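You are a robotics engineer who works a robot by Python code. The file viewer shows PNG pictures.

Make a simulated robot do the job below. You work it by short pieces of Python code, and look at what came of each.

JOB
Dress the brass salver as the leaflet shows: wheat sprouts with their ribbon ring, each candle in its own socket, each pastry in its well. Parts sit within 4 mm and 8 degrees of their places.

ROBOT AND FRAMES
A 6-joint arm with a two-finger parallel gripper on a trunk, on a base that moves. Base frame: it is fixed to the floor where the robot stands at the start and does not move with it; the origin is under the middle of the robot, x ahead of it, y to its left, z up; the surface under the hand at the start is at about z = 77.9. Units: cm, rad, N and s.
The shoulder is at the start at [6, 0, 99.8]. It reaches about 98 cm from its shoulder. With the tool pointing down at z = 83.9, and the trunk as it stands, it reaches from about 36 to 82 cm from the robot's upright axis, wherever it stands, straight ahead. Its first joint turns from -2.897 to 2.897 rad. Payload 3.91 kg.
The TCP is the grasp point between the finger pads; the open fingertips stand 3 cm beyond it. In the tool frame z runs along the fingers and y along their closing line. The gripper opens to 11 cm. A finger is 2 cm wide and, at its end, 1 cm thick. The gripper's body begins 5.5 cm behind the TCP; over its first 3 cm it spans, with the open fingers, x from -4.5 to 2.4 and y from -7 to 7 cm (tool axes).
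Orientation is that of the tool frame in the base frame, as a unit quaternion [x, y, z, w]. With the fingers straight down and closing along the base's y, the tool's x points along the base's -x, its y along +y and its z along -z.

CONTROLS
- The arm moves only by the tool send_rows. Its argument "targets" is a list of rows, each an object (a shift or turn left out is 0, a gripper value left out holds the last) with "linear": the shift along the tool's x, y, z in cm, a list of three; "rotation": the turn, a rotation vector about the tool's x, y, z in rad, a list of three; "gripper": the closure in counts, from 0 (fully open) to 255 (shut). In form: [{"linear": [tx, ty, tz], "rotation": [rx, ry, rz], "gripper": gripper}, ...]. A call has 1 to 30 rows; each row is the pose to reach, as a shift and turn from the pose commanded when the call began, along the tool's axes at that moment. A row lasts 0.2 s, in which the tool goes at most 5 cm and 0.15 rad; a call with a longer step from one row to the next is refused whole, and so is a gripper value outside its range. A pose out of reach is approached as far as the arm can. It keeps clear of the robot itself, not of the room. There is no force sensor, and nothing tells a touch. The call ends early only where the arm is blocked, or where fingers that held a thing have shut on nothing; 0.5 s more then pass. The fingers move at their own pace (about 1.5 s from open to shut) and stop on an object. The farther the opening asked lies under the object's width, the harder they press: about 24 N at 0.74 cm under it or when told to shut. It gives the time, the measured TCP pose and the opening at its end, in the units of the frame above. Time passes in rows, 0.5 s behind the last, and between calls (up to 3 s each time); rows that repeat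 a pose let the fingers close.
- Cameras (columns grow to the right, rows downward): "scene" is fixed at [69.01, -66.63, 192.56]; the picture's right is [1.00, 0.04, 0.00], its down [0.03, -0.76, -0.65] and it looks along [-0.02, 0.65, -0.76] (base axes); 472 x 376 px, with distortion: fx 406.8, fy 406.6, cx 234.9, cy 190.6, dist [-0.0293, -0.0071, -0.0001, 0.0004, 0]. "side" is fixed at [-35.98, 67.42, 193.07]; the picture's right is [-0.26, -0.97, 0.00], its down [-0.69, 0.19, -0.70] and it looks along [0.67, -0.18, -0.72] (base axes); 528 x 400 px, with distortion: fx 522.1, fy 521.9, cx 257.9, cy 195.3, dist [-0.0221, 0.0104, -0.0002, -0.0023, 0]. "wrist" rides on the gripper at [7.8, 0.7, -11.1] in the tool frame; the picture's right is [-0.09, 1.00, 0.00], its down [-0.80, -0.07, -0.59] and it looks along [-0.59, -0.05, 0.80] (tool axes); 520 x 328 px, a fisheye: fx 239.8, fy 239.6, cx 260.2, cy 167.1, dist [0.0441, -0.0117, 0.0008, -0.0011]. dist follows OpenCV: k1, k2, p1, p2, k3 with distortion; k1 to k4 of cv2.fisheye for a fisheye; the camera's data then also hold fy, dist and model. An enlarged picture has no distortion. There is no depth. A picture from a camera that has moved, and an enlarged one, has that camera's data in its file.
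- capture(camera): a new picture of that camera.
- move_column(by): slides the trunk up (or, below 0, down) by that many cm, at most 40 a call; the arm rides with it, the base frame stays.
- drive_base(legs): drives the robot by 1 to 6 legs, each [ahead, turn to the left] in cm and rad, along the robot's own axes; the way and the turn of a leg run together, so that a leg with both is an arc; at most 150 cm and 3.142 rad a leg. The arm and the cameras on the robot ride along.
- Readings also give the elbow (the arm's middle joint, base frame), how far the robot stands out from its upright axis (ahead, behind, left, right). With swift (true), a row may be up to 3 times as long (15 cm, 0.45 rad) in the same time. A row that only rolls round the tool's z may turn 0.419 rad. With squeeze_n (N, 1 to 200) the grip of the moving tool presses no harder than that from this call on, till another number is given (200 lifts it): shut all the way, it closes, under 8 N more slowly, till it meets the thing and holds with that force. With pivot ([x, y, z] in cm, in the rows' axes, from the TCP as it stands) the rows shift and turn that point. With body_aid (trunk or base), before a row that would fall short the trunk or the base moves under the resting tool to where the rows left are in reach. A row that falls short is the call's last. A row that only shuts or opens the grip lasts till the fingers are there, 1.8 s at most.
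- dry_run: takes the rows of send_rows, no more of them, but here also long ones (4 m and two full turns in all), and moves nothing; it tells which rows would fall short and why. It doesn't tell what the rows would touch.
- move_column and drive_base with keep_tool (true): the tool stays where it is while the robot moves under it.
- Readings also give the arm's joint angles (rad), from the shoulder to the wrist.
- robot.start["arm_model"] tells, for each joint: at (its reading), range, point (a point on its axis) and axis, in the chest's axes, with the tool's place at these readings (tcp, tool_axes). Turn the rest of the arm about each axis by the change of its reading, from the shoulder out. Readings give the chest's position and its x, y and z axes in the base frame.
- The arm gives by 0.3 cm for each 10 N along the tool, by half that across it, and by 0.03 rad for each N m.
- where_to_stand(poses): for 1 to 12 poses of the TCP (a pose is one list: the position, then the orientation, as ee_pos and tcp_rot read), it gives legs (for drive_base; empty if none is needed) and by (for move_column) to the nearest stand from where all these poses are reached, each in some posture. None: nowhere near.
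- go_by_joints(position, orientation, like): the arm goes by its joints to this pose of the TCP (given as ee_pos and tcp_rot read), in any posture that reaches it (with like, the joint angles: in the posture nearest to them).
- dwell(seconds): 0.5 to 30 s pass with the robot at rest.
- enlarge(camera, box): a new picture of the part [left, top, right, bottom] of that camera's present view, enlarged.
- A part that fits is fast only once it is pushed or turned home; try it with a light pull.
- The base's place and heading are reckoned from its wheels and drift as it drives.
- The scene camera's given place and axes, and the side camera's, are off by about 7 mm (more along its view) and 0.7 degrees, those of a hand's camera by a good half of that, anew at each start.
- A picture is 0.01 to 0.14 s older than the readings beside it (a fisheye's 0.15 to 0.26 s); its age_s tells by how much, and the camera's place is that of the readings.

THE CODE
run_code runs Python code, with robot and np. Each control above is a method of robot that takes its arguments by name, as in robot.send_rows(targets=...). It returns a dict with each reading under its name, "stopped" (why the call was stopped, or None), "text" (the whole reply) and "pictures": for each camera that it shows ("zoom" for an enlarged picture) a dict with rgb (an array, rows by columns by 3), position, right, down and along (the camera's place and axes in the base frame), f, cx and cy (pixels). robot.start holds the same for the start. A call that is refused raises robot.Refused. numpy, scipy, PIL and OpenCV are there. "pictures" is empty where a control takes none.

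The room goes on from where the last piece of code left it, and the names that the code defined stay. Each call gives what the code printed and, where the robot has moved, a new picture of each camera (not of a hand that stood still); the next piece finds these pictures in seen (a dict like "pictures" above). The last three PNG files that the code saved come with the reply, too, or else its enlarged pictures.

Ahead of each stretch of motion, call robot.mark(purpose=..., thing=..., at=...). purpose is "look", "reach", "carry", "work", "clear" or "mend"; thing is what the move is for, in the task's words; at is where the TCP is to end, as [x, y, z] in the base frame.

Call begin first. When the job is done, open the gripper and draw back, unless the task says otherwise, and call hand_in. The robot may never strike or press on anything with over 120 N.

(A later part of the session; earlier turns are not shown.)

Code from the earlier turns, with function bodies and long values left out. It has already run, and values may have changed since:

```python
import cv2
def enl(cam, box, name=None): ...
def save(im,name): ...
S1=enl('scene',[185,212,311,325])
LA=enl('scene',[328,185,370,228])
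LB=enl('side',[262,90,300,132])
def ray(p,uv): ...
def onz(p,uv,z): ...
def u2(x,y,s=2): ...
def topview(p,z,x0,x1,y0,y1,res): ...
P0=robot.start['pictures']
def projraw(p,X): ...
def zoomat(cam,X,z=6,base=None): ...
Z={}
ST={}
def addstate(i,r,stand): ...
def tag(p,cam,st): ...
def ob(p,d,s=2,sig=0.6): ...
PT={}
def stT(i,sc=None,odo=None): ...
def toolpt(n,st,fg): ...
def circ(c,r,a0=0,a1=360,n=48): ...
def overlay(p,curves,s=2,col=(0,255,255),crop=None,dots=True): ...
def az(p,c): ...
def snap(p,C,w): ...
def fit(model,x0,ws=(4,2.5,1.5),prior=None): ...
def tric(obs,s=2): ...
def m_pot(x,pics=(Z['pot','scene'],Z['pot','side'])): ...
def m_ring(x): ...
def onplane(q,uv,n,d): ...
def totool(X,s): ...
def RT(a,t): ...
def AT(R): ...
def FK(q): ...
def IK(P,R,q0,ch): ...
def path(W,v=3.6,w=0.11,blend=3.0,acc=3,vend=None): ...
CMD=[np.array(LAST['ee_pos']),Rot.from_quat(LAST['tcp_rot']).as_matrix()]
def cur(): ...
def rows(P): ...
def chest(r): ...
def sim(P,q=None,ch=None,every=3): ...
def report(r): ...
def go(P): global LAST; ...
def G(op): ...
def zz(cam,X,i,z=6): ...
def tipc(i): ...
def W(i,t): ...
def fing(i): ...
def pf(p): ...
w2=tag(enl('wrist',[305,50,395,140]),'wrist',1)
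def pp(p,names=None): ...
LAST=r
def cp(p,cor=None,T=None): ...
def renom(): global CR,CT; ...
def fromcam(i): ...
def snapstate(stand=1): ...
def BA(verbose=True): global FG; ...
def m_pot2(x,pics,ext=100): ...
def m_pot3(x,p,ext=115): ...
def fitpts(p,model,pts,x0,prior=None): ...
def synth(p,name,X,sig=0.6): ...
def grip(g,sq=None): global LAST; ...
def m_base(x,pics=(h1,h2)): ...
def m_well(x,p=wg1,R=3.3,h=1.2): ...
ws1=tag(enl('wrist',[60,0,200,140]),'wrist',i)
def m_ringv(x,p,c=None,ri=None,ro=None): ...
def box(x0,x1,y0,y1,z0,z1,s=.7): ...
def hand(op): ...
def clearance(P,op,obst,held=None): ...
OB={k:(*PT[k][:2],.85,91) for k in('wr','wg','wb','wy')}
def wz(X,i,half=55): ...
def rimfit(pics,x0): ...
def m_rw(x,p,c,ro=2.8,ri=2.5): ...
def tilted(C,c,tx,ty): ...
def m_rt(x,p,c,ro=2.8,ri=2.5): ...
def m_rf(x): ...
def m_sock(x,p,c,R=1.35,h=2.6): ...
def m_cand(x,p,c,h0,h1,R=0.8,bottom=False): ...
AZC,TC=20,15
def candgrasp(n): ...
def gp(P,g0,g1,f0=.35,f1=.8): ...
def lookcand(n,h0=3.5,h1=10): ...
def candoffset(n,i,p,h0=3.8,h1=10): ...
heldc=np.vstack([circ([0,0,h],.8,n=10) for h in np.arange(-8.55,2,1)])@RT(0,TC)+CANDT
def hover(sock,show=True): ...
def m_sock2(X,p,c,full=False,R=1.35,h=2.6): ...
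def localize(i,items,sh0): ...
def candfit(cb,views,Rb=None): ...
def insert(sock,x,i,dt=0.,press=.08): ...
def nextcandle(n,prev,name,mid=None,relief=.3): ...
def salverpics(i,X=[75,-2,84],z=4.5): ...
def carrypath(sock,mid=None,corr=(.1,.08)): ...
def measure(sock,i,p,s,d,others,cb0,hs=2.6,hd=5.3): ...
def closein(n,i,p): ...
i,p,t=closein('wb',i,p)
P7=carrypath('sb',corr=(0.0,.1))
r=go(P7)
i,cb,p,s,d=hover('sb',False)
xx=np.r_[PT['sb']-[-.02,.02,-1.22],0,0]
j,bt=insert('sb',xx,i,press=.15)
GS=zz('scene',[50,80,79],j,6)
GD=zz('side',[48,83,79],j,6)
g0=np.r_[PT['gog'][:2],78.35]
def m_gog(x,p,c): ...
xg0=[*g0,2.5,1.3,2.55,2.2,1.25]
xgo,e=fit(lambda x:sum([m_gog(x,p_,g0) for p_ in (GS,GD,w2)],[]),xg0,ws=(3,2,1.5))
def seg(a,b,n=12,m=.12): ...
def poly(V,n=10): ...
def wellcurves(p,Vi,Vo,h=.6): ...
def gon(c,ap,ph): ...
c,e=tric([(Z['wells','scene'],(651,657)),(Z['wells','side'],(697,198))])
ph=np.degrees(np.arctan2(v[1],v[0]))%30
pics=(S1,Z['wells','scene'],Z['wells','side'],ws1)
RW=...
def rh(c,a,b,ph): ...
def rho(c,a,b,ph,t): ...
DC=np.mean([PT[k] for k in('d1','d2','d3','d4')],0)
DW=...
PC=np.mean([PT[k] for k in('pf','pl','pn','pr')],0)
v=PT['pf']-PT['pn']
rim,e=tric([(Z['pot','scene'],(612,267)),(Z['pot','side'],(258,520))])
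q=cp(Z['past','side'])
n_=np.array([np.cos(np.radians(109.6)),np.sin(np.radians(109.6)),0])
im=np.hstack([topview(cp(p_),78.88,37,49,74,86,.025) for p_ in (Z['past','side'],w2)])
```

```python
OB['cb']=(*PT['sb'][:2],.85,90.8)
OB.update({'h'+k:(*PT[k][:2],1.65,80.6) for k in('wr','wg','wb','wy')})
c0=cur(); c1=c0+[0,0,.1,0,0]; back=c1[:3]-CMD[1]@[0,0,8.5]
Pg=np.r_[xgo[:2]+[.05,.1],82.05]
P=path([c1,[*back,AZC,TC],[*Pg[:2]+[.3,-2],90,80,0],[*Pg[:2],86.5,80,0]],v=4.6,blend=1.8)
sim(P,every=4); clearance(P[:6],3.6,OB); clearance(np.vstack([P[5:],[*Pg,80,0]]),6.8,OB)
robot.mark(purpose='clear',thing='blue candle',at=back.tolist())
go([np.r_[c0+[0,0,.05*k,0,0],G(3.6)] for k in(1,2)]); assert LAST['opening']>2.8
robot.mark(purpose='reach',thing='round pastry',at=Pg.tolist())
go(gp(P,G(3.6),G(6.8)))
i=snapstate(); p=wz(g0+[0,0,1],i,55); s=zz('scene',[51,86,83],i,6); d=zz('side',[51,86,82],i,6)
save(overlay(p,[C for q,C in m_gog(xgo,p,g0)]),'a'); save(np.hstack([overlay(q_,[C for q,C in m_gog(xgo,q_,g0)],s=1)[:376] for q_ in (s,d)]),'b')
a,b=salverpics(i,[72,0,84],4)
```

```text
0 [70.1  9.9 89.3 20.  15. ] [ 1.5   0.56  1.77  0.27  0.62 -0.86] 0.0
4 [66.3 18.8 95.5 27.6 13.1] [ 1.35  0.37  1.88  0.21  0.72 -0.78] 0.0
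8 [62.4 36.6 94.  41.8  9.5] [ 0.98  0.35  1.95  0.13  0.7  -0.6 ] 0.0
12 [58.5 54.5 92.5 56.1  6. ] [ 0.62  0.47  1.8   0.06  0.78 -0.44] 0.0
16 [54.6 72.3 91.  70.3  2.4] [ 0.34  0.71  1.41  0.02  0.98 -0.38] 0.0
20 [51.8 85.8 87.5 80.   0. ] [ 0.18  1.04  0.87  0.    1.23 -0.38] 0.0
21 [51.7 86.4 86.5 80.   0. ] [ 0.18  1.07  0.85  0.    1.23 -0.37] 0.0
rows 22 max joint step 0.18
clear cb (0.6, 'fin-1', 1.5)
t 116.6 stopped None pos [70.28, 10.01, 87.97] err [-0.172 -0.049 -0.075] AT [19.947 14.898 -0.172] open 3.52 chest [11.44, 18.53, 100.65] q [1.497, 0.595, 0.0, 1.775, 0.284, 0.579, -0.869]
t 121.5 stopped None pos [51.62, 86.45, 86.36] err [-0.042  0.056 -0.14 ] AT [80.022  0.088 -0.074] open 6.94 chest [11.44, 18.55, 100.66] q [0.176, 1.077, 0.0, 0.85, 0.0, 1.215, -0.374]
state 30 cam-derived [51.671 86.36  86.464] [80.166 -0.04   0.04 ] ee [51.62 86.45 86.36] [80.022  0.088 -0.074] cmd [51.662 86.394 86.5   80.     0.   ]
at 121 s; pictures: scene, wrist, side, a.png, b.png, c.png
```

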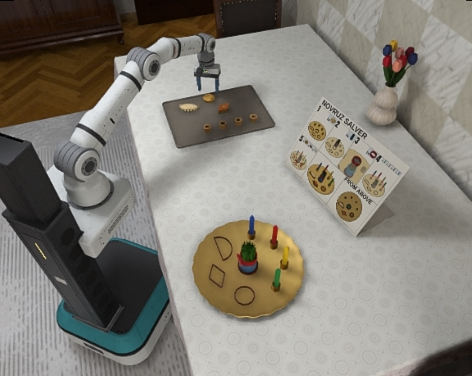

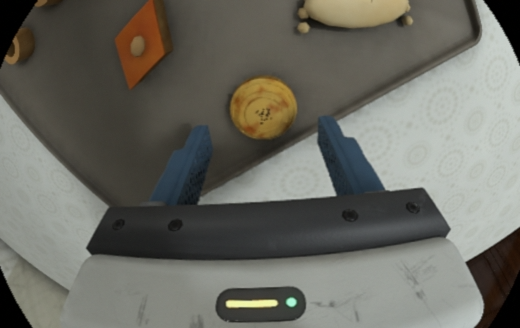

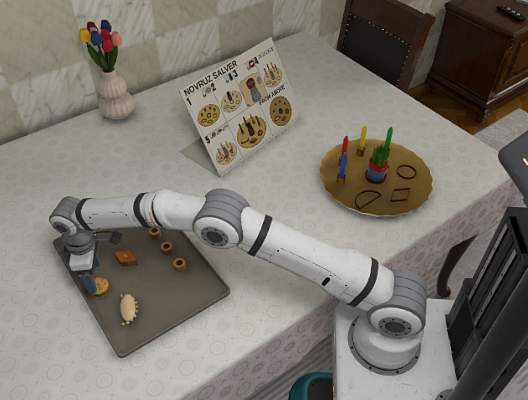

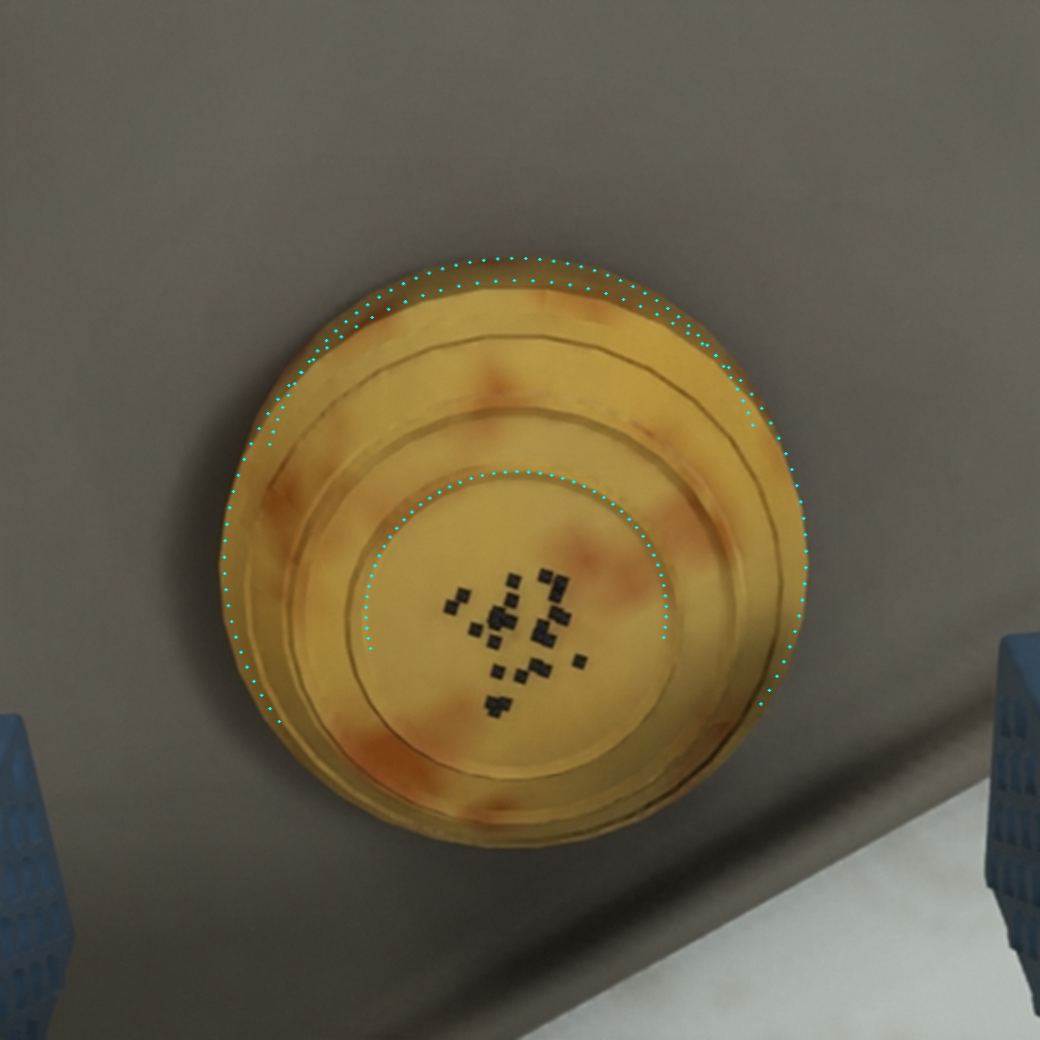

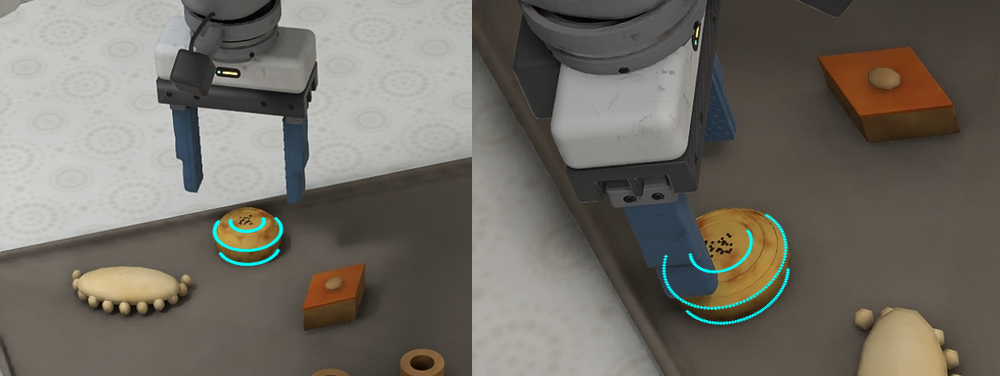

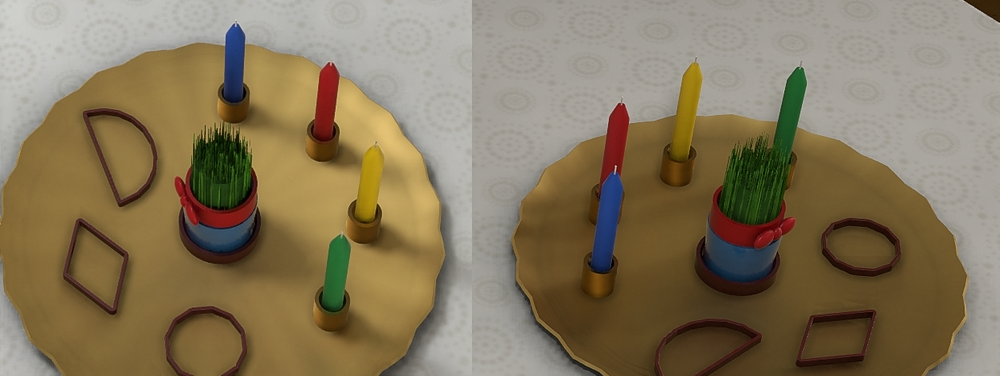

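```python
pz=wz(PT['gog'],i,16)
cc=onz(cp(p),u2(514,622),80.5)
tv=topview(cp(pz),80.55,cc[0]-1.25,cc[0]+1.25,cc[1]-1.25,cc[1]+1.25,.005)
dst=np.array([PT[k][:2] for k in('sb','sr','sy','sg')]+[RW[:2],DW[:2],PT['c1'][:2],PT['c2'][:2]])
outs=[];LH={}
for L,cam,src in [(LA,'scene',[(408,221),(513,219),(596,299),(612,422),(519,522),(381,491),(276,316),(366,406)]),(LB,'side',[(387,398),(418,274),(501,216),(594,253),(641,400),(581,547),(418,600),(515,531)])]:
    H,_=cv2.findHomography(np.array([u2(*a_) for a_ in src[:6]]),dst[:6]); LH[cam]=(L,H)
    d_=ray(L,u2(*src[4])); u,v=projraw(P0[cam],L['position']+100*d_)[0]; acc=[]
    for k in range(4):
        E=enl(cam,[int(u)-9-k,int(v)-8-k,int(u)+10,int(v)+8])
        K=lambda P_:np.array([[P_['f'],0,P_['cx']],[0,P_['f'],P_['cy']],[0,0,1]])
        M=np.array([[125,0,-(RW[0]-2)*125],[0,-125,(RW[1]+2)*125],[0,0,1]])@H@K(L)@np.linalg.inv(K(E))
        acc.append(cv2.warpPerspective(E['rgb'],M,(500,500),flags=cv2.INTER_CUBIC).astype(float))
    outs.append(np.clip(np.mean(acc,0)*1.6,0,255).astype(np.uint8))
save(np.hstack([tv]+outs),'a')
```

```text
at 121 s; pictures: a.png
```

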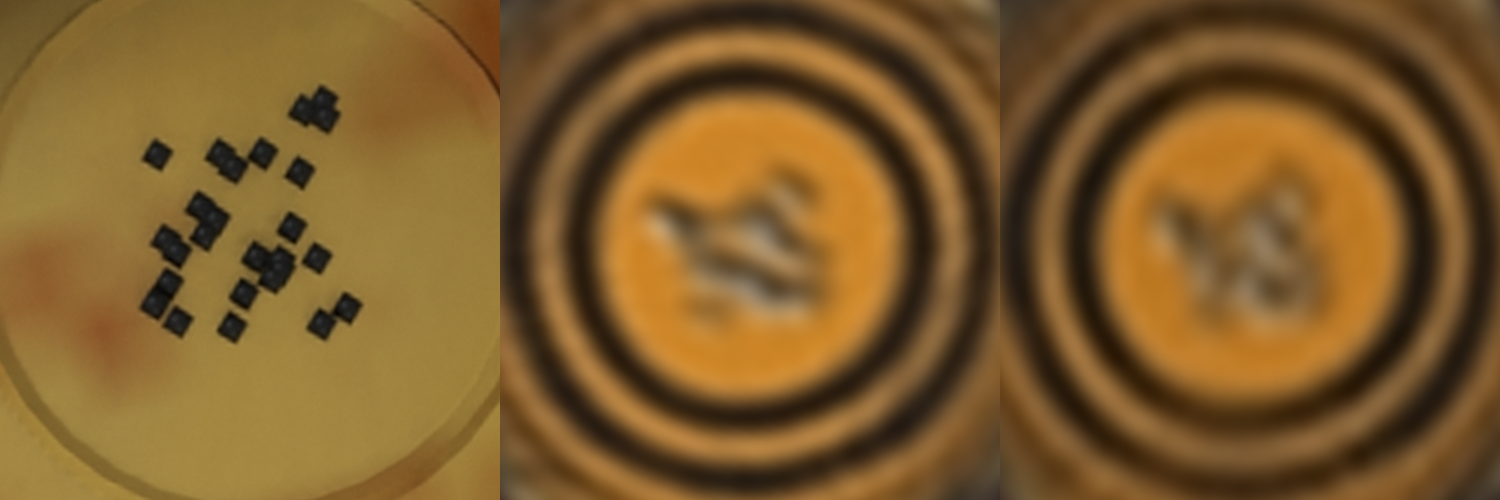

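```python
def m_g2(x,p,c):
    a=az(p,c); return [(p,circ([x[0],x[1],x[2]],x[3],a-100,a+100,72)),(p,circ([x[0],x[1],x[2]+x[4]],x[5],a+100,a+260))]
xw_,e=fit(lambda x:m_g2(np.r_[x[:3],2.6,x[3:]],p,g0),[xgo[0]+.01,xgo[1]+.03,79.7,.78,1.38],ws=(3,2,1.5),prior=lambda x:(x[2]-79.65)/.1); print(xw_,e,totool(xw_[:3],ST[i]))
pp(s,[n for n in PT if n[:2]=='T_']); pf(s); pp(d,[n for n in PT if n[:2]=='T_'])
print('led',tric([(s,(220,72)),(d,(223,45.5))],s=1),W(i,PT['T_led']))
t=totool(np.r_[xw_[:2],79.65],ST[i]); tg=cur(); tg[:3]+=ST[i]['R']@(t-[0,0,2.35]); print(tg); assert np.linalg.norm(tg[:3]-Pg)<.35
r=go(path([cur(),tg],v=1.6,acc=2))
i=snapstate(); p=wz(g0+[0,0,1],i,65); s=zz('scene',[51,86,83],i,6)
xw2_,e=fit(lambda x:m_g2(np.r_[x[:3],2.6,xw_[3:]],p,g0),W(i,[0,0,2.35]),ws=(5,3,2,1.5)); print(xw2_,e,totool(xw2_[:3],ST[i]))
save(overlay(p,[C for q,C in m_g2(np.r_[xw2_,2.6,xw_[3:]],p,g0)]),'a'); save(overlay(s,fing(i),s=5,crop=(g0+[0,0,2],900,600)),'b')
```

```text
[51.633 86.301 79.848  0.725  1.354] 0.18583557292463118 [0.06  0.022 6.616]
T_led (439.7, 140.1); T_sxp (417.0, 102.9); T_sxm (506.2, 106.9); T_sp (382.8, 58.9); T_sm (558.4, 64.8); T_r1 (340.5, 184.2); T_r2 (395.2, 190.1); T_r4 (584.3, 210.3); T_r3 (529.0, 204.5); 
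scene (-1, -1) [587.5 371.5]
scene (-1, 1) [407.4 351.4]
scene (1, -1) [576.2 401.3]
scene (1, 1) [394.9 380.9]
T_led (450.2, 77.6); T_sxp (450.3, 44.6); T_sp (306.1, 133.7); T_r1 (449.7, 309.9); T_r2 (460.6, 226.2); T_r3 (485.9, 30.8); 
led (array([50.598, 84.179, 94.939]), [np.float64(0.030746946016765787), np.float64(0.03074694601675096)]) [50.614 84.009 95.263]
[51.627 86.335 82.036 80.     0.   ]
t 122.9 stopped None pos [51.51, 86.38, 82.13] err [-0.117  0.045  0.094] AT [80.022  0.088 -0.074] open 6.94 chest [11.44, 18.56, 100.65] q [0.176, 1.124, 0.0, 0.876, 0.002, 1.14, -0.374]
state 31 cam-derived [51.553 86.483 81.908] [80.16   0.135  0.013] ee [51.51 86.38 82.13] [80.022  0.088 -0.074] cmd [51.627 86.335 82.036 80.     0.   ]
[51.551 86.423 79.711] 0.24899496278442718 [ 0.065 -0.009  2.197]
at 123 s; pictures: scene, wrist, side, a.png, b.png
```

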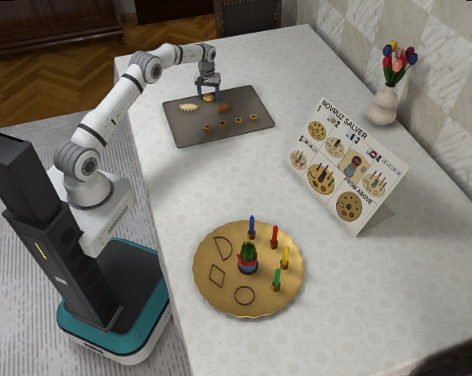

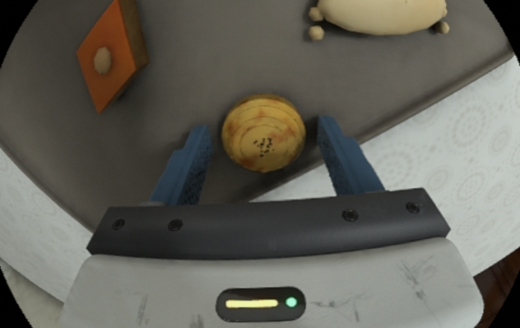

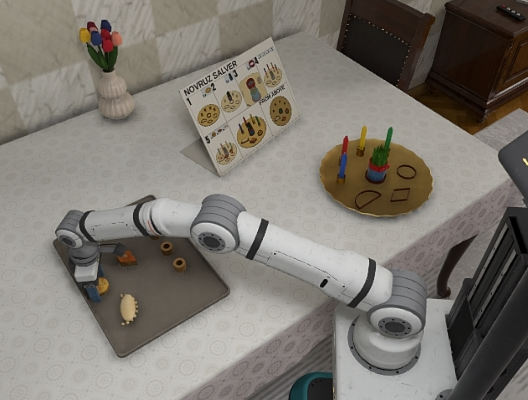

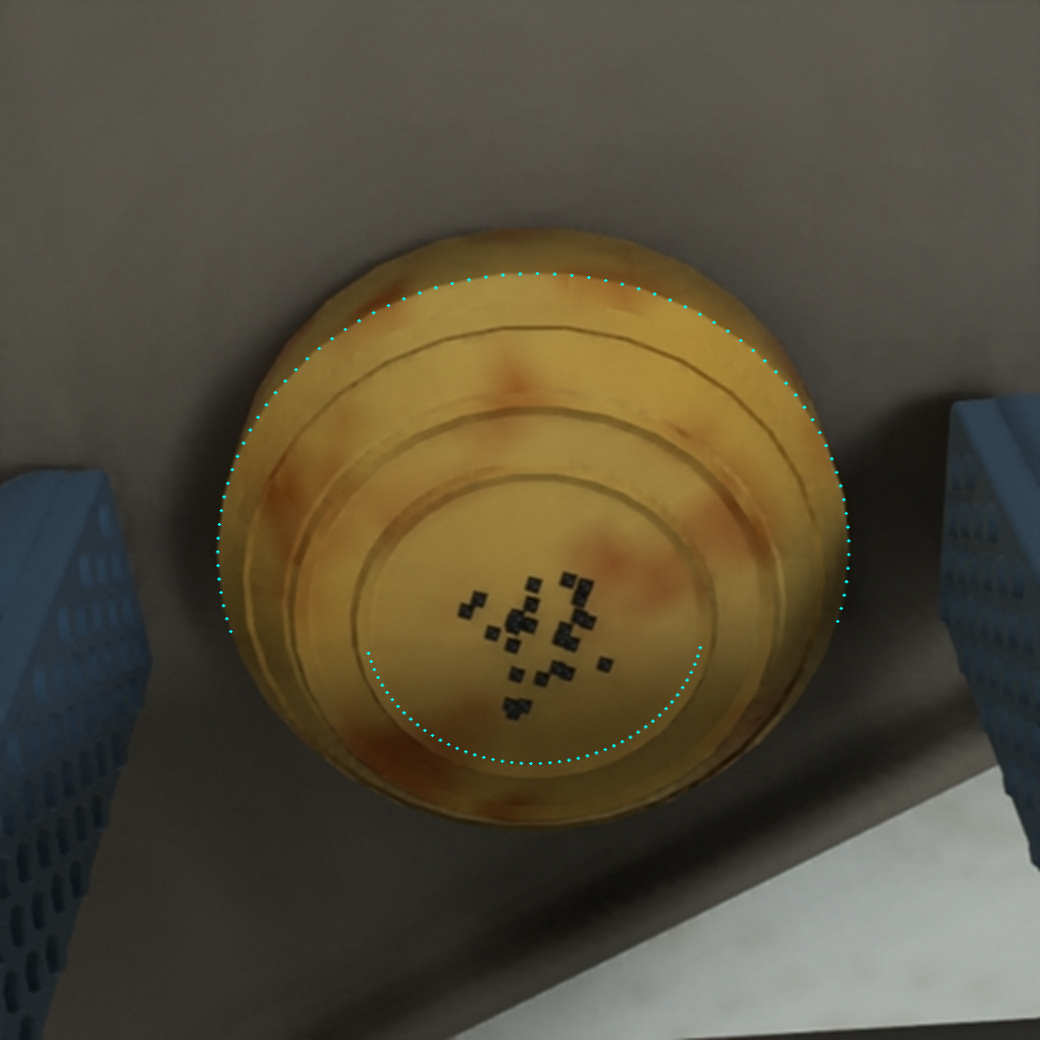

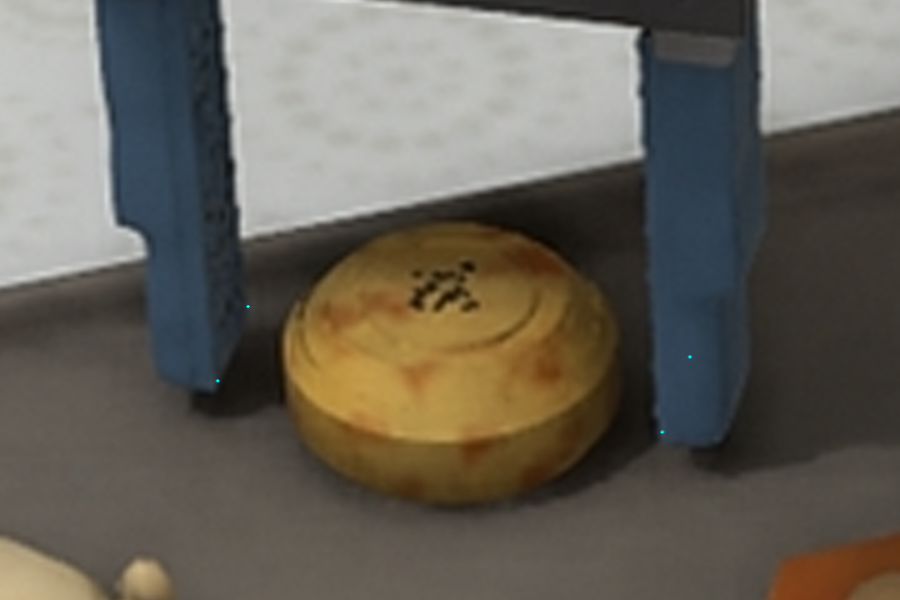

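```python
r=grip(255,9); assert 4.7<r['opening']<5.5
i=snapstate(); p=wz(g0+[0,0,1],i,65); pg0=p
def m_g3(x,p,c): a=az(p,c); return [(p,circ(x[:3],2.6,a-75,a+75,72))]
x_,e=fit(lambda x:m_g3(x,p,g0),W(i,[.06,0,2.2]),ws=(5,3,2,1.5),prior=lambda x:(x[2]-W(i,[0,0,2.2])[2])/.02); GT=totool(x_,ST[i]); print(GT,e)
c0=cur(); aG=28.3; Ph=np.r_[RW[:2]+[.05,-.02]-(RT(aG,0)@GT)[:2],83.5]
P=path([c0,c0+[0,0,7,0,0],[62,22,96.5,45,0],[*Ph[:2]+[-.8,0],96.5,aG,0],[*Ph[:2],88,aG,0],[*Ph,aG,0]],v=4.6,blend=2.2,acc=2.5)
heldg=np.vstack([circ([0,0,3.5],2.65),circ([0,0,2.2],2.65)])
sim(P,every=5); clearance(np.vstack([P,P[-1]-[0,0,1.7,0,0]]),5.2,OB,heldg); assert len(P)<=32
```

```text
t 125.0 stopped None pos [51.55, 86.37, 82.13] err [-0.077  0.035  0.094] AT [80.022  0.     0.   ] open 5.1 chest [11.45, 18.56, 100.65] q [0.176, 1.126, 0.0, 0.873, 0.002, 1.143, -0.374]
state 32 cam-derived [51.588 86.465 81.914] [80.169  0.034  0.063] ee [51.55 86.37 82.13] [80.022  0.     0.   ] cmd [51.627 86.335 82.036 80.     0.   ]
[ 0.075 -0.005  2.202] 0.2523257506175985
0 [51.6 86.3 83.6 80.   0. ] [ 0.18  1.09  0.87  0.    1.17 -0.37] 0.0
5 [54.3 69.6 91.  70.9  0. ] [ 0.36  0.68  1.47  0.    0.99 -0.4 ] 0.0
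10 [57.9 47.3 93.6 58.7  0. ] [ 0.72  0.41  1.87  0.    0.87 -0.54] 0.0
15 [61.5 24.9 96.2 46.6  0. ] [ 1.18  0.33  1.91  0.    0.91 -0.8 ] 0.0
20 [65.5  2.4 96.5 35.3  0. ] [ 1.6   0.5   1.61  0.    1.02 -1.01] 0.0
25 [ 68.7 -11.7  87.4  28.3   0. ] [ 1.78  0.83  1.28  0.    1.02 -1.07] 0.0
27 [ 68.8 -11.7  83.5  28.3   0. ] [ 1.78  0.89  1.3   0.    0.96 -1.07] 0.0
rows 28 max joint step 0.19
clear sprouts (2.1, 'rail', 26.1)
clear pot (3.63, 'fin1', 26.8)
clear ring (2.72, 'rail', 28.0)
clear cb (3.86, 'held', 18.5)
at 125 s; pictures: scene, wrist, side, 264_zoom.png
```

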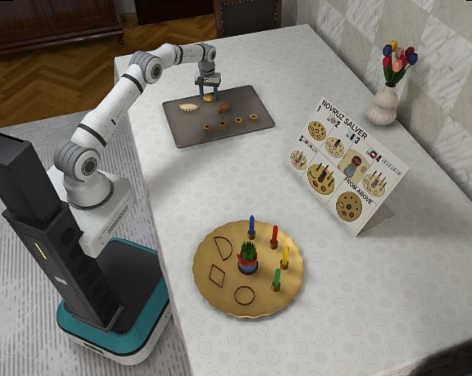

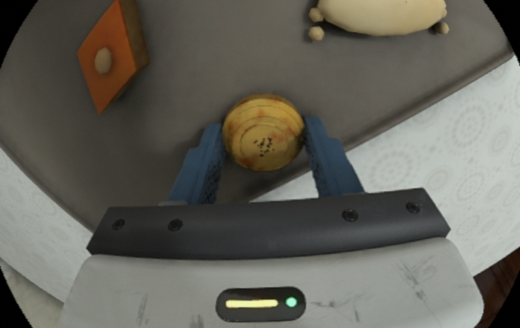

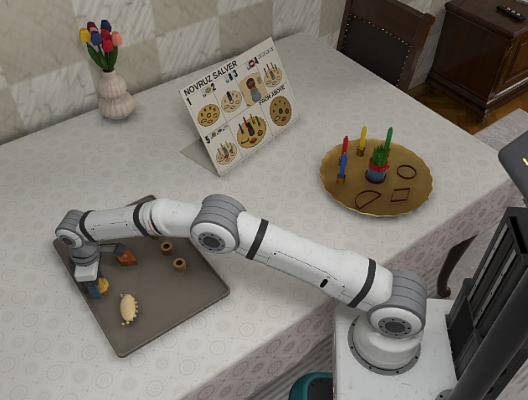

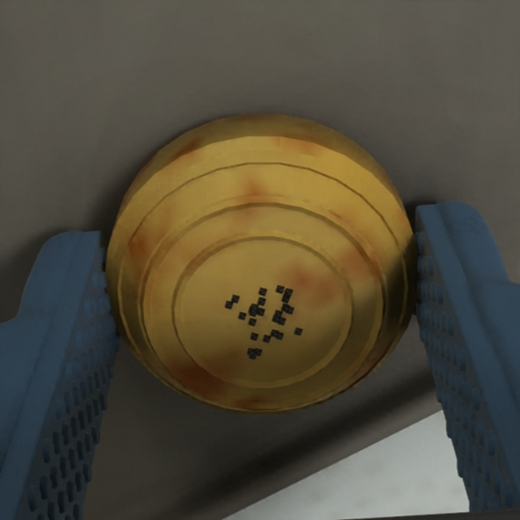

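```python
Ph[2]=84.6
P=path([c0,c0+[0,0,7,0,0],[62,22,96.5,45,0],[*Ph[:2]+[-.8,0],96.5,aG,0],[*Ph[:2],88,aG,0],[*Ph,aG,0]],v=4.4,blend=2.2,acc=3)
robot.mark(purpose='carry',thing='round pastry',at=[*Ph[:2].tolist(),81.9])
r=go(P)
i=snapstate(); c=W(i,GT); p=wz(c-[0,0,2],i,65); s=zz('scene',RW[:3]+[0,0,5],i,6); d=zz('side',RW[:3]+[0,0,5],i,6)
def m_rwell(x,p): return wellcurves(p,gon(RW[:3]+x,RW[3],RW[5]),gon(RW[:3]+x,RW[4],RW[5]))
save(overlay(p,[C for q,C in m_rwell(np.zeros(3),p)]+[circ(c,2.6)]),'a'); save(overlay(s,[circ(c,2.6)]),'b')
```

```text
t 131.5 stopped None pos [68.54, -11.83, 84.57] err [-0.236 -0.099 -0.03 ] AT [28.489 -0.055  0.25 ] open 5.1 chest [11.43, 18.52, 100.65] q [1.78, 0.881, 0.0, 1.3, 0.002, 0.963, -1.077]
state 33 cam-derived [ 68.566 -11.866  84.519] [28.515  0.024  0.369] ee [ 68.54 -11.83  84.57] [28.489 -0.055  0.25 ] cmd [ 68.776 -11.731  84.6    28.3     0.   ]
at 131 s; pictures: scene, wrist, side, a.png, b.png
```

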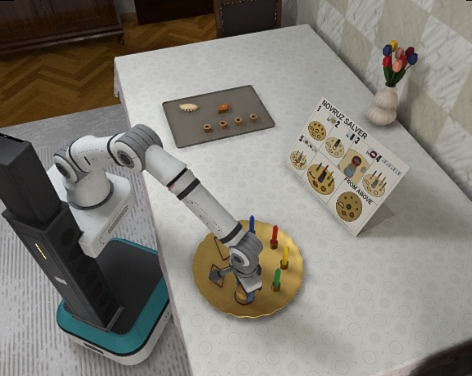

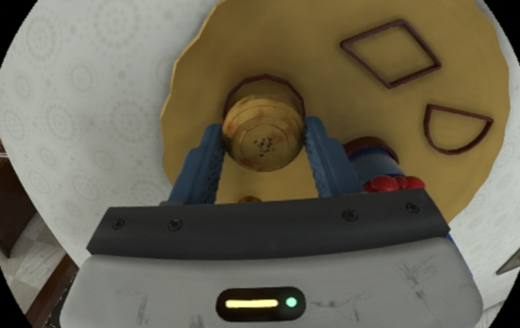

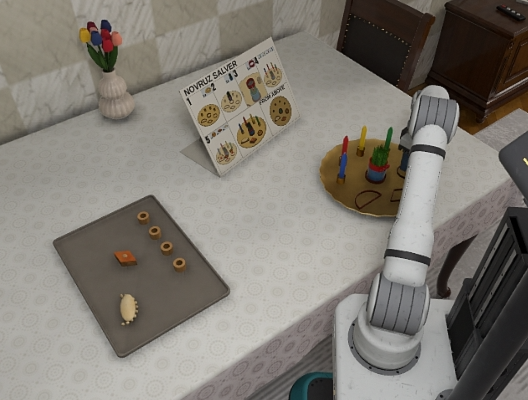

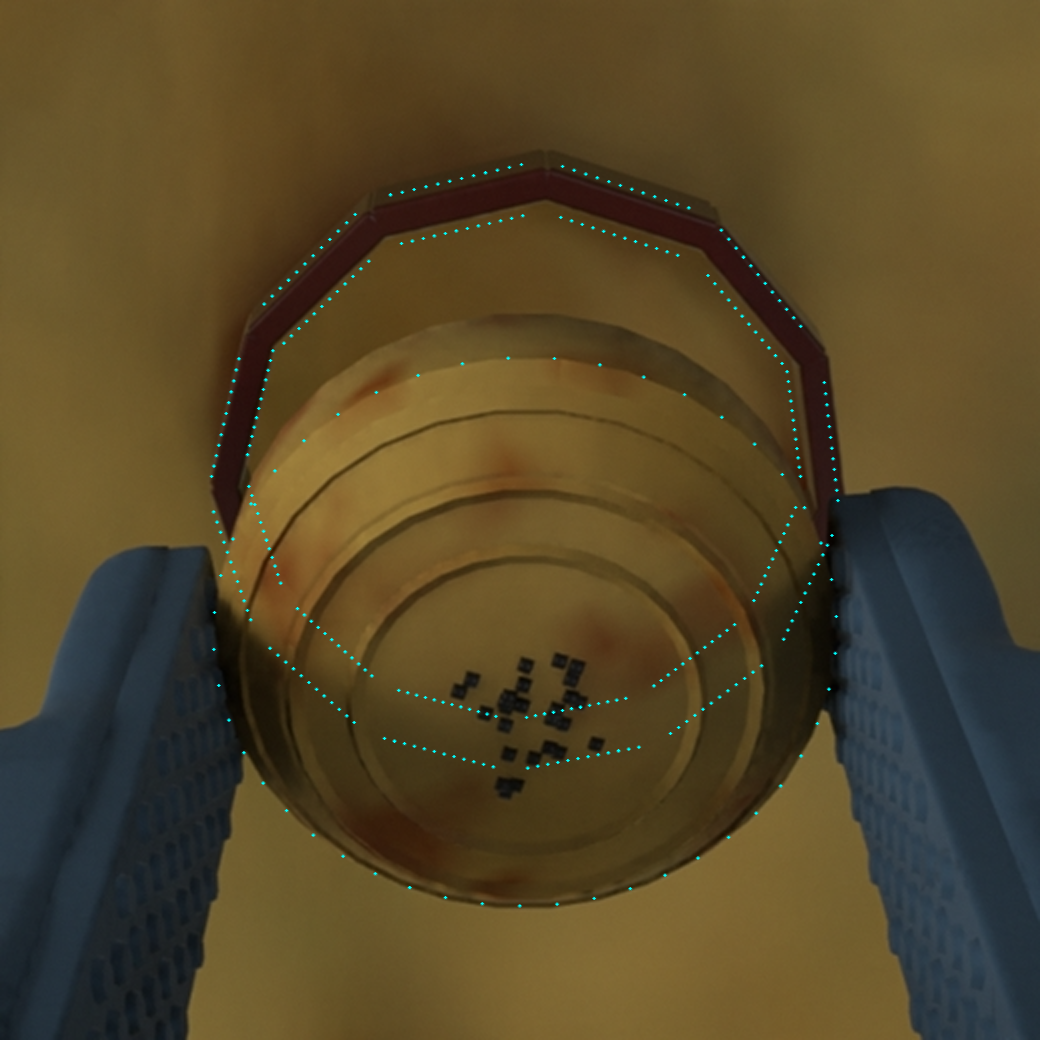

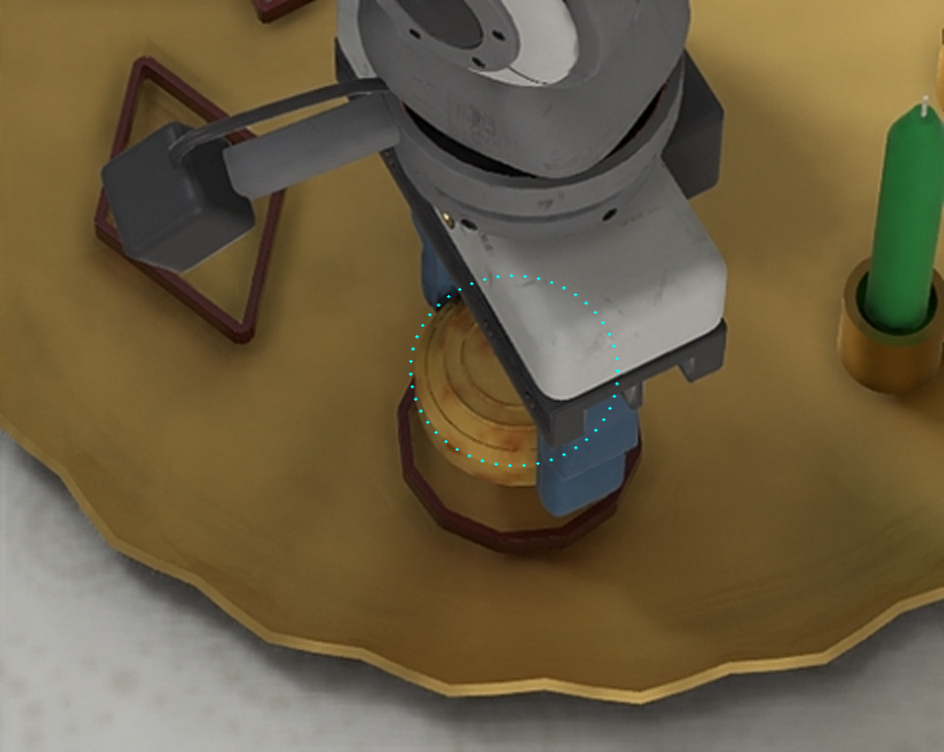

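```python
p2=wz(DW[:3],i,62)
def near(M,p,c,lim):
    a=az(p,c); return [(q,C) for q,C in M if abs((np.degrees(np.arctan2(*(C.mean(0)-c)[1::-1]))-a+180)%360-180)<lim]
def m_dwell(x,p): return wellcurves(p,rh(DW[:3]+x,*DW[3:6]),rho(DW[:3]+x,*DW[3:7]))
sh,e=fit(lambda x:near(m_rwell(x,p),p,RW[:3]+x,88)+m_dwell(x,p2),[-.15,-.05,0],ws=(5,3,2,1.5)); print('shift',sh,e,'delta wrist',RW[:3]+sh-c)
xs_,e=fit(lambda x:[(s,circ([x[0],x[1],(c-sh)[2]],2.6,140,280))],(c-sh)[:2],ws=(2,1.5)); print('delta scene',RW[:2]-xs_,e)
save(overlay(p,[C for q,C in near(m_rwell(sh,p),p,RW[:3],88)]),'a'); save(np.hstack([overlay(p2,[C for q,C in m_dwell(sh,p2)],s=1),overlay(s,[circ([*xs_,(c-sh)[2]],2.6)],s=4,crop=(c,520,520))]),'b')
```

```text
shift [-0.114  0.     0.018] 0.26206790184322293 delta wrist [ 0.052  0.143 -3.457]
delta scene [0.046 0.194] 0.034148775982083004
at 131 s; pictures: a.png, b.png
```

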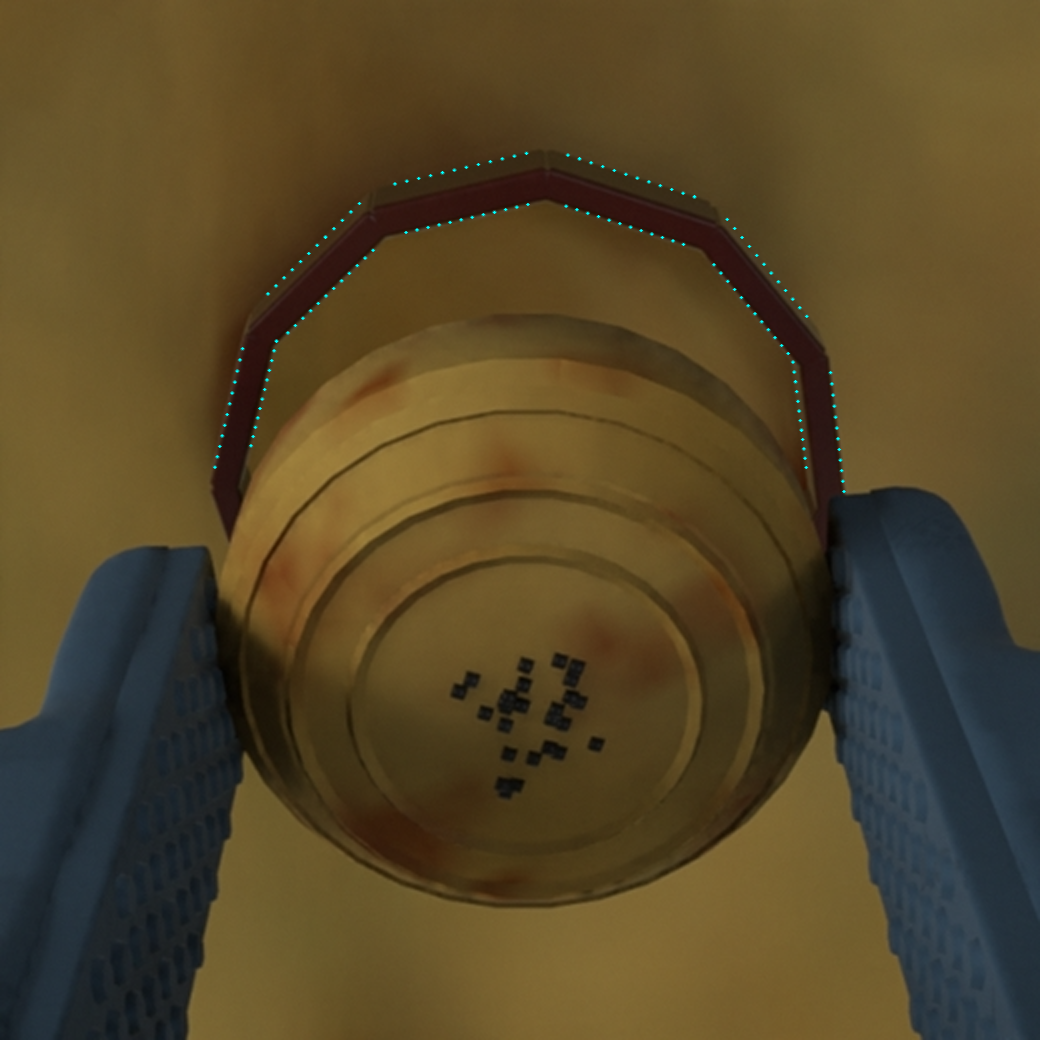

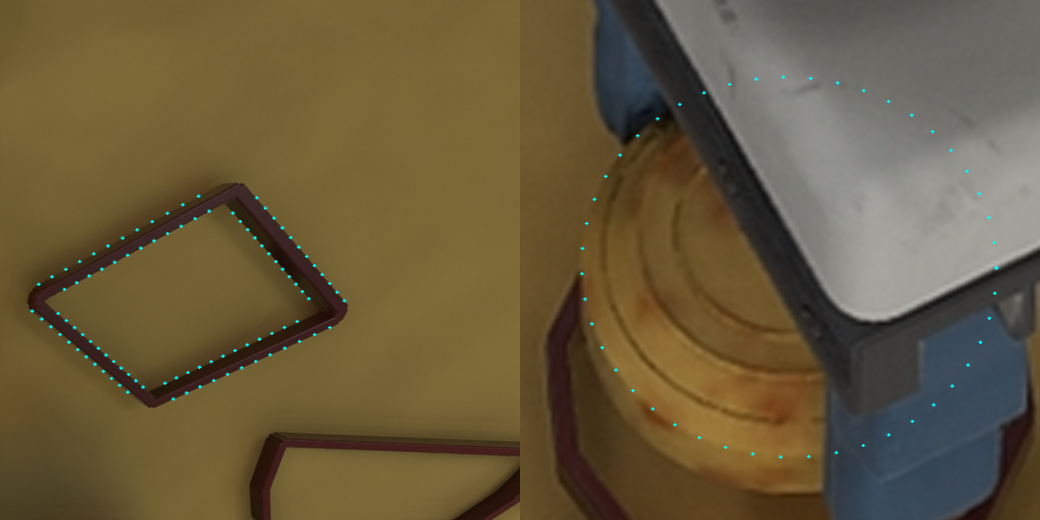

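```python
c0=cur(); D=np.array([.04,.15,0,0,0])
r=go([c0+D*min(1,(k+1)/2)-[0,0,z,0,0] for k,z in enumerate([.45,1.1,1.7,2.15,2.45,2.6])])
i=snapstate(); c=W(i,GT); p=wz(c-[0,0,1],i,65); p2=wz(DW[:3],i,62); s=zz('scene',RW[:3]+[0,0,5],i,6)
sh0=sh+(ST[i]['pos']-ST[i]['cmd'][0])-(ST[i-1]['pos']-ST[i-1]['cmd'][0])
sh,e=fit(lambda x:near(m_rwell(x,p),p,RW[:3]+x,65)[1::2]+m_dwell(x,p2),sh0,ws=(5,3,2,1.5)); print('shift',sh,e,'delta wrist',RW[:3]+sh-c)
save(overlay(p,[C for q,C in near(m_rwell(sh,p),p,RW[:3],88)]),'a'); save(overlay(s,[],s=4,crop=(c,700,600)),'b')
```

```text
t 133.6 stopped None pos [68.54, -11.58, 82.02] err [-0.276  0.001  0.02 ] AT [28.489  0.     0.   ] open 5.1 chest [11.43, 18.53, 100.66] q [1.777, 0.913, 0.0, 1.314, 0.0, 0.915, -1.073]
state 34 cam-derived [ 68.57  -11.68   81.993] [28.541  0.023 -0.022] ee [ 68.54 -11.58  82.02] [28.489  0.     0.   ] cmd [ 68.816 -11.581  82.     28.3     0.   ]
shift [-0.115  0.017 -0.025] 0.23508802371402965 delta wrist [ 0.039 -0.014 -0.976]
at 134 s; pictures: scene, wrist, side, a.png, b.png
```

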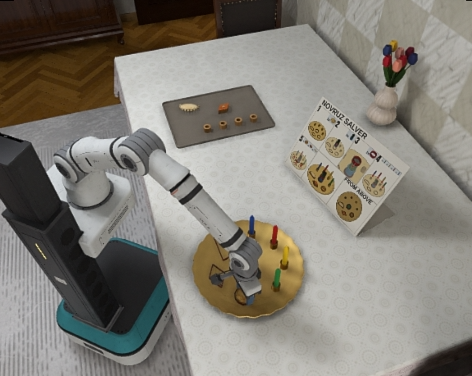

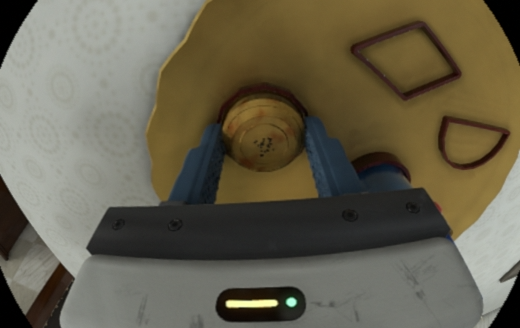

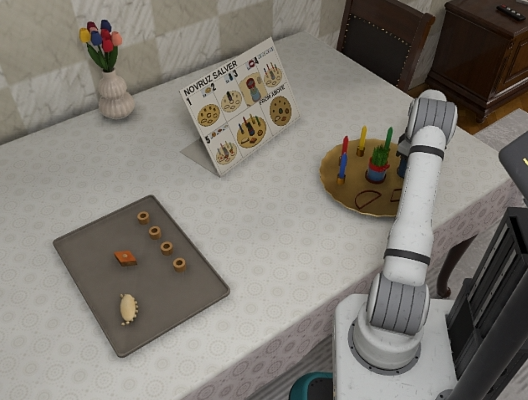

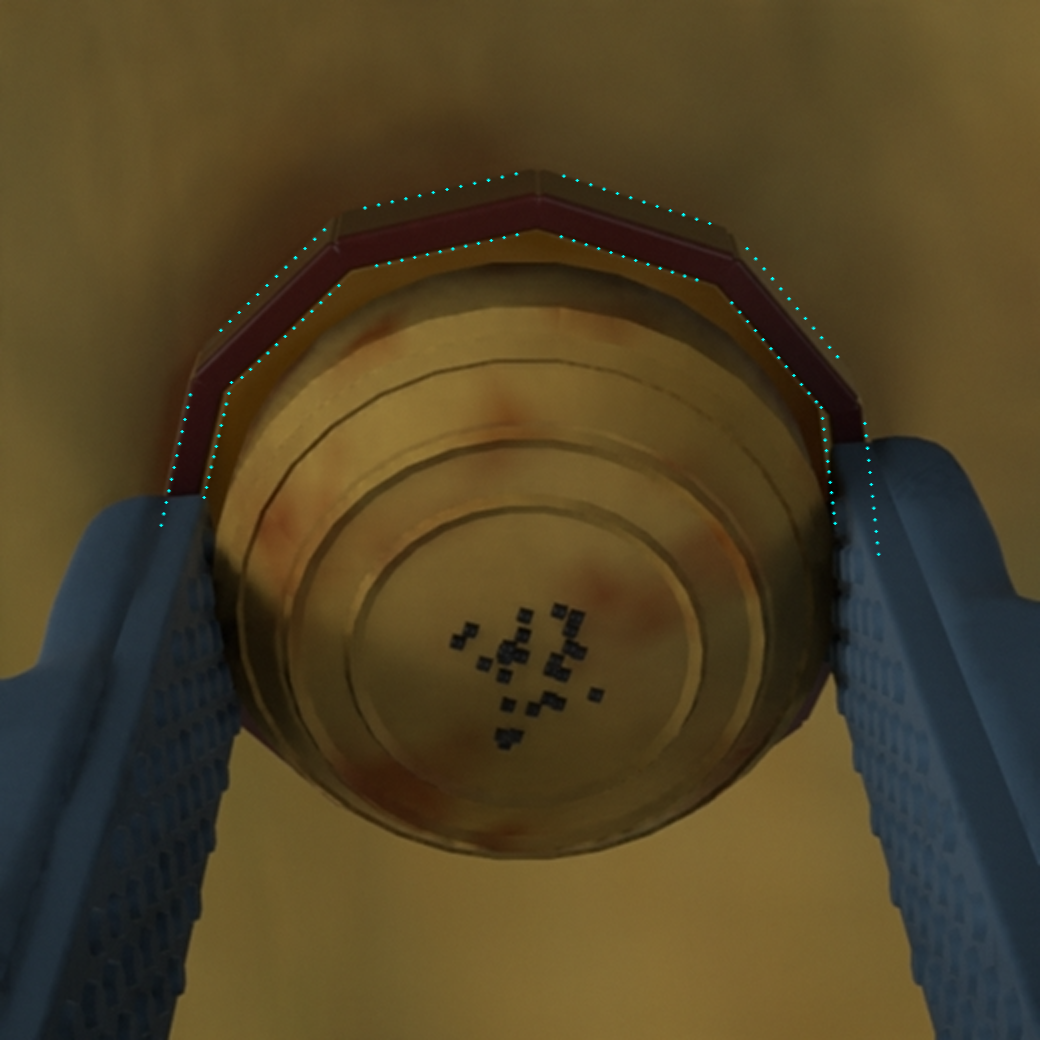

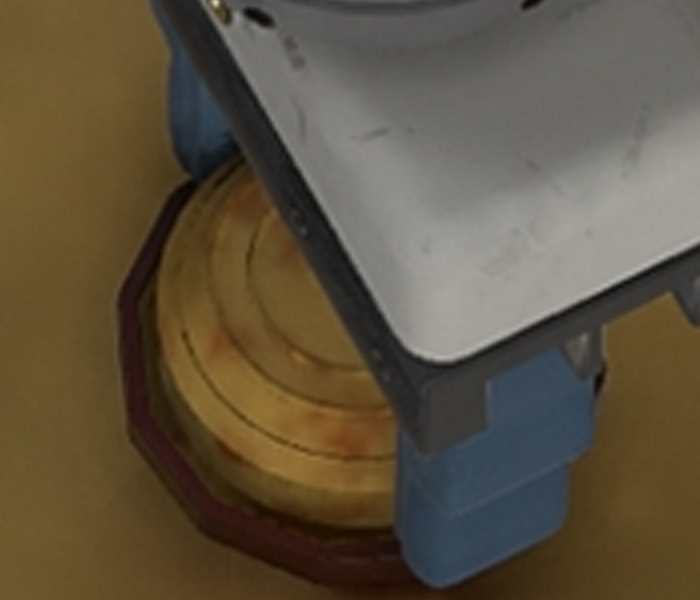

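```python
c0=cur(); c1=c0-[0,0,.14,0,0]
Pk=np.r_[PC[:2]+[.08,.03],82.25]
P=path([c1,[*c1[:2],96,c1[3],0],[65,14,96,26,0],[*Pk[:2]+[.2,-1.5],89.5,21,0],[*Pk[:2],86.3,21,0]],v=4.6,blend=2.0)
sim(P,every=6); clearance(P[:12],6.4,OB); clearance(np.vstack([P[11:],[*Pk,21,0]]),5.6,OB)
robot.mark(purpose='clear',thing='round pastry',at=[*c1[:2].tolist(),96])
go([np.r_[c1,255],np.r_[c1,G(6.3)]]); assert LAST['opening']>5.9
robot.mark(purpose='reach',thing='diamond pastry',at=Pk.tolist())
go(gp(P,G(6.3),G(5.4)))
i=snapstate(); p=wz(PC,i,60); s=zz('scene',PC+[0,0,3],i,6)
def m_pakh(x,p,a=3.6,b=2.1): return [(p,C) for C in poly(rh(x[:3],a,b,x[3]),16)]
xk=np.r_[PC,51.24]
save(overlay(p,[C for q,C in m_pakh(xk,p)]),'a'); save(overlay(s,[C for q,C in m_pakh(xk,s)]+fing(i)),'b')
a,b=salverpics(i,[69,-4,82],4)
```

```text
0 [ 68.8 -11.6  83.2  28.3   0. ] [ 1.77  0.89  1.3  -0.    0.95 -1.07] 0.0
6 [66.9  1.3 96.  27.1  0. ] [ 1.6   0.55  1.55 -0.    1.04 -0.88] 0.0
12 [63.6 28.3 94.5 24.9  0. ] [ 1.12  0.4   1.85 -0.    0.89 -0.35] 0.0
18 [61.1 55.2 91.7 22.7  0. ] [0.62 0.57 1.64 0.   0.93 0.18] 0.0
24 [58.9 77.9 87.3 21.   0. ] [0.33 0.96 1.03 0.   1.15 0.5 ] 0.0
25 [58.8 78.5 86.3 21.   0. ] [0.32 0.99 1.01 0.   1.14 0.51] 0.0
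rows 26 max joint step 0.14
clear sprouts (1.95, 'rail', 0.7)
clear pot (3.08, 'fin1', 0.2)
clear ring (3.12, 'fin1', 0.9)
clear cb (2.99, 'fin-1', 8.7)
t 134.5 stopped None pos [68.55, -11.58, 82.01] err [-0.266  0.001  0.15 ] AT [28.378  0.055 -0.25 ] open 6.33 chest [11.41, 18.53, 100.66] q [1.775, 0.913, 0.0, 1.316, -0.003, 0.909, -1.07]
t 140.2 stopped None pos [58.72, 78.44, 86.41] err [-0.077 -0.038  0.11 ] AT [21.204  0.021  0.113] open 5.4 chest [11.44, 18.55, 100.66] q [0.321, 0.993, 0.0, 1.023, 0.002, 1.126, 0.508]
state 35 cam-derived [58.624 78.327 86.305] [21.28  -0.03   0.104] ee [58.72 78.44 86.41] [21.204  0.021  0.113] cmd [58.797 78.478 86.3   21.     0.   ]
at 140 s; pictures: scene, wrist, side, a.png, b.png, c.png
```

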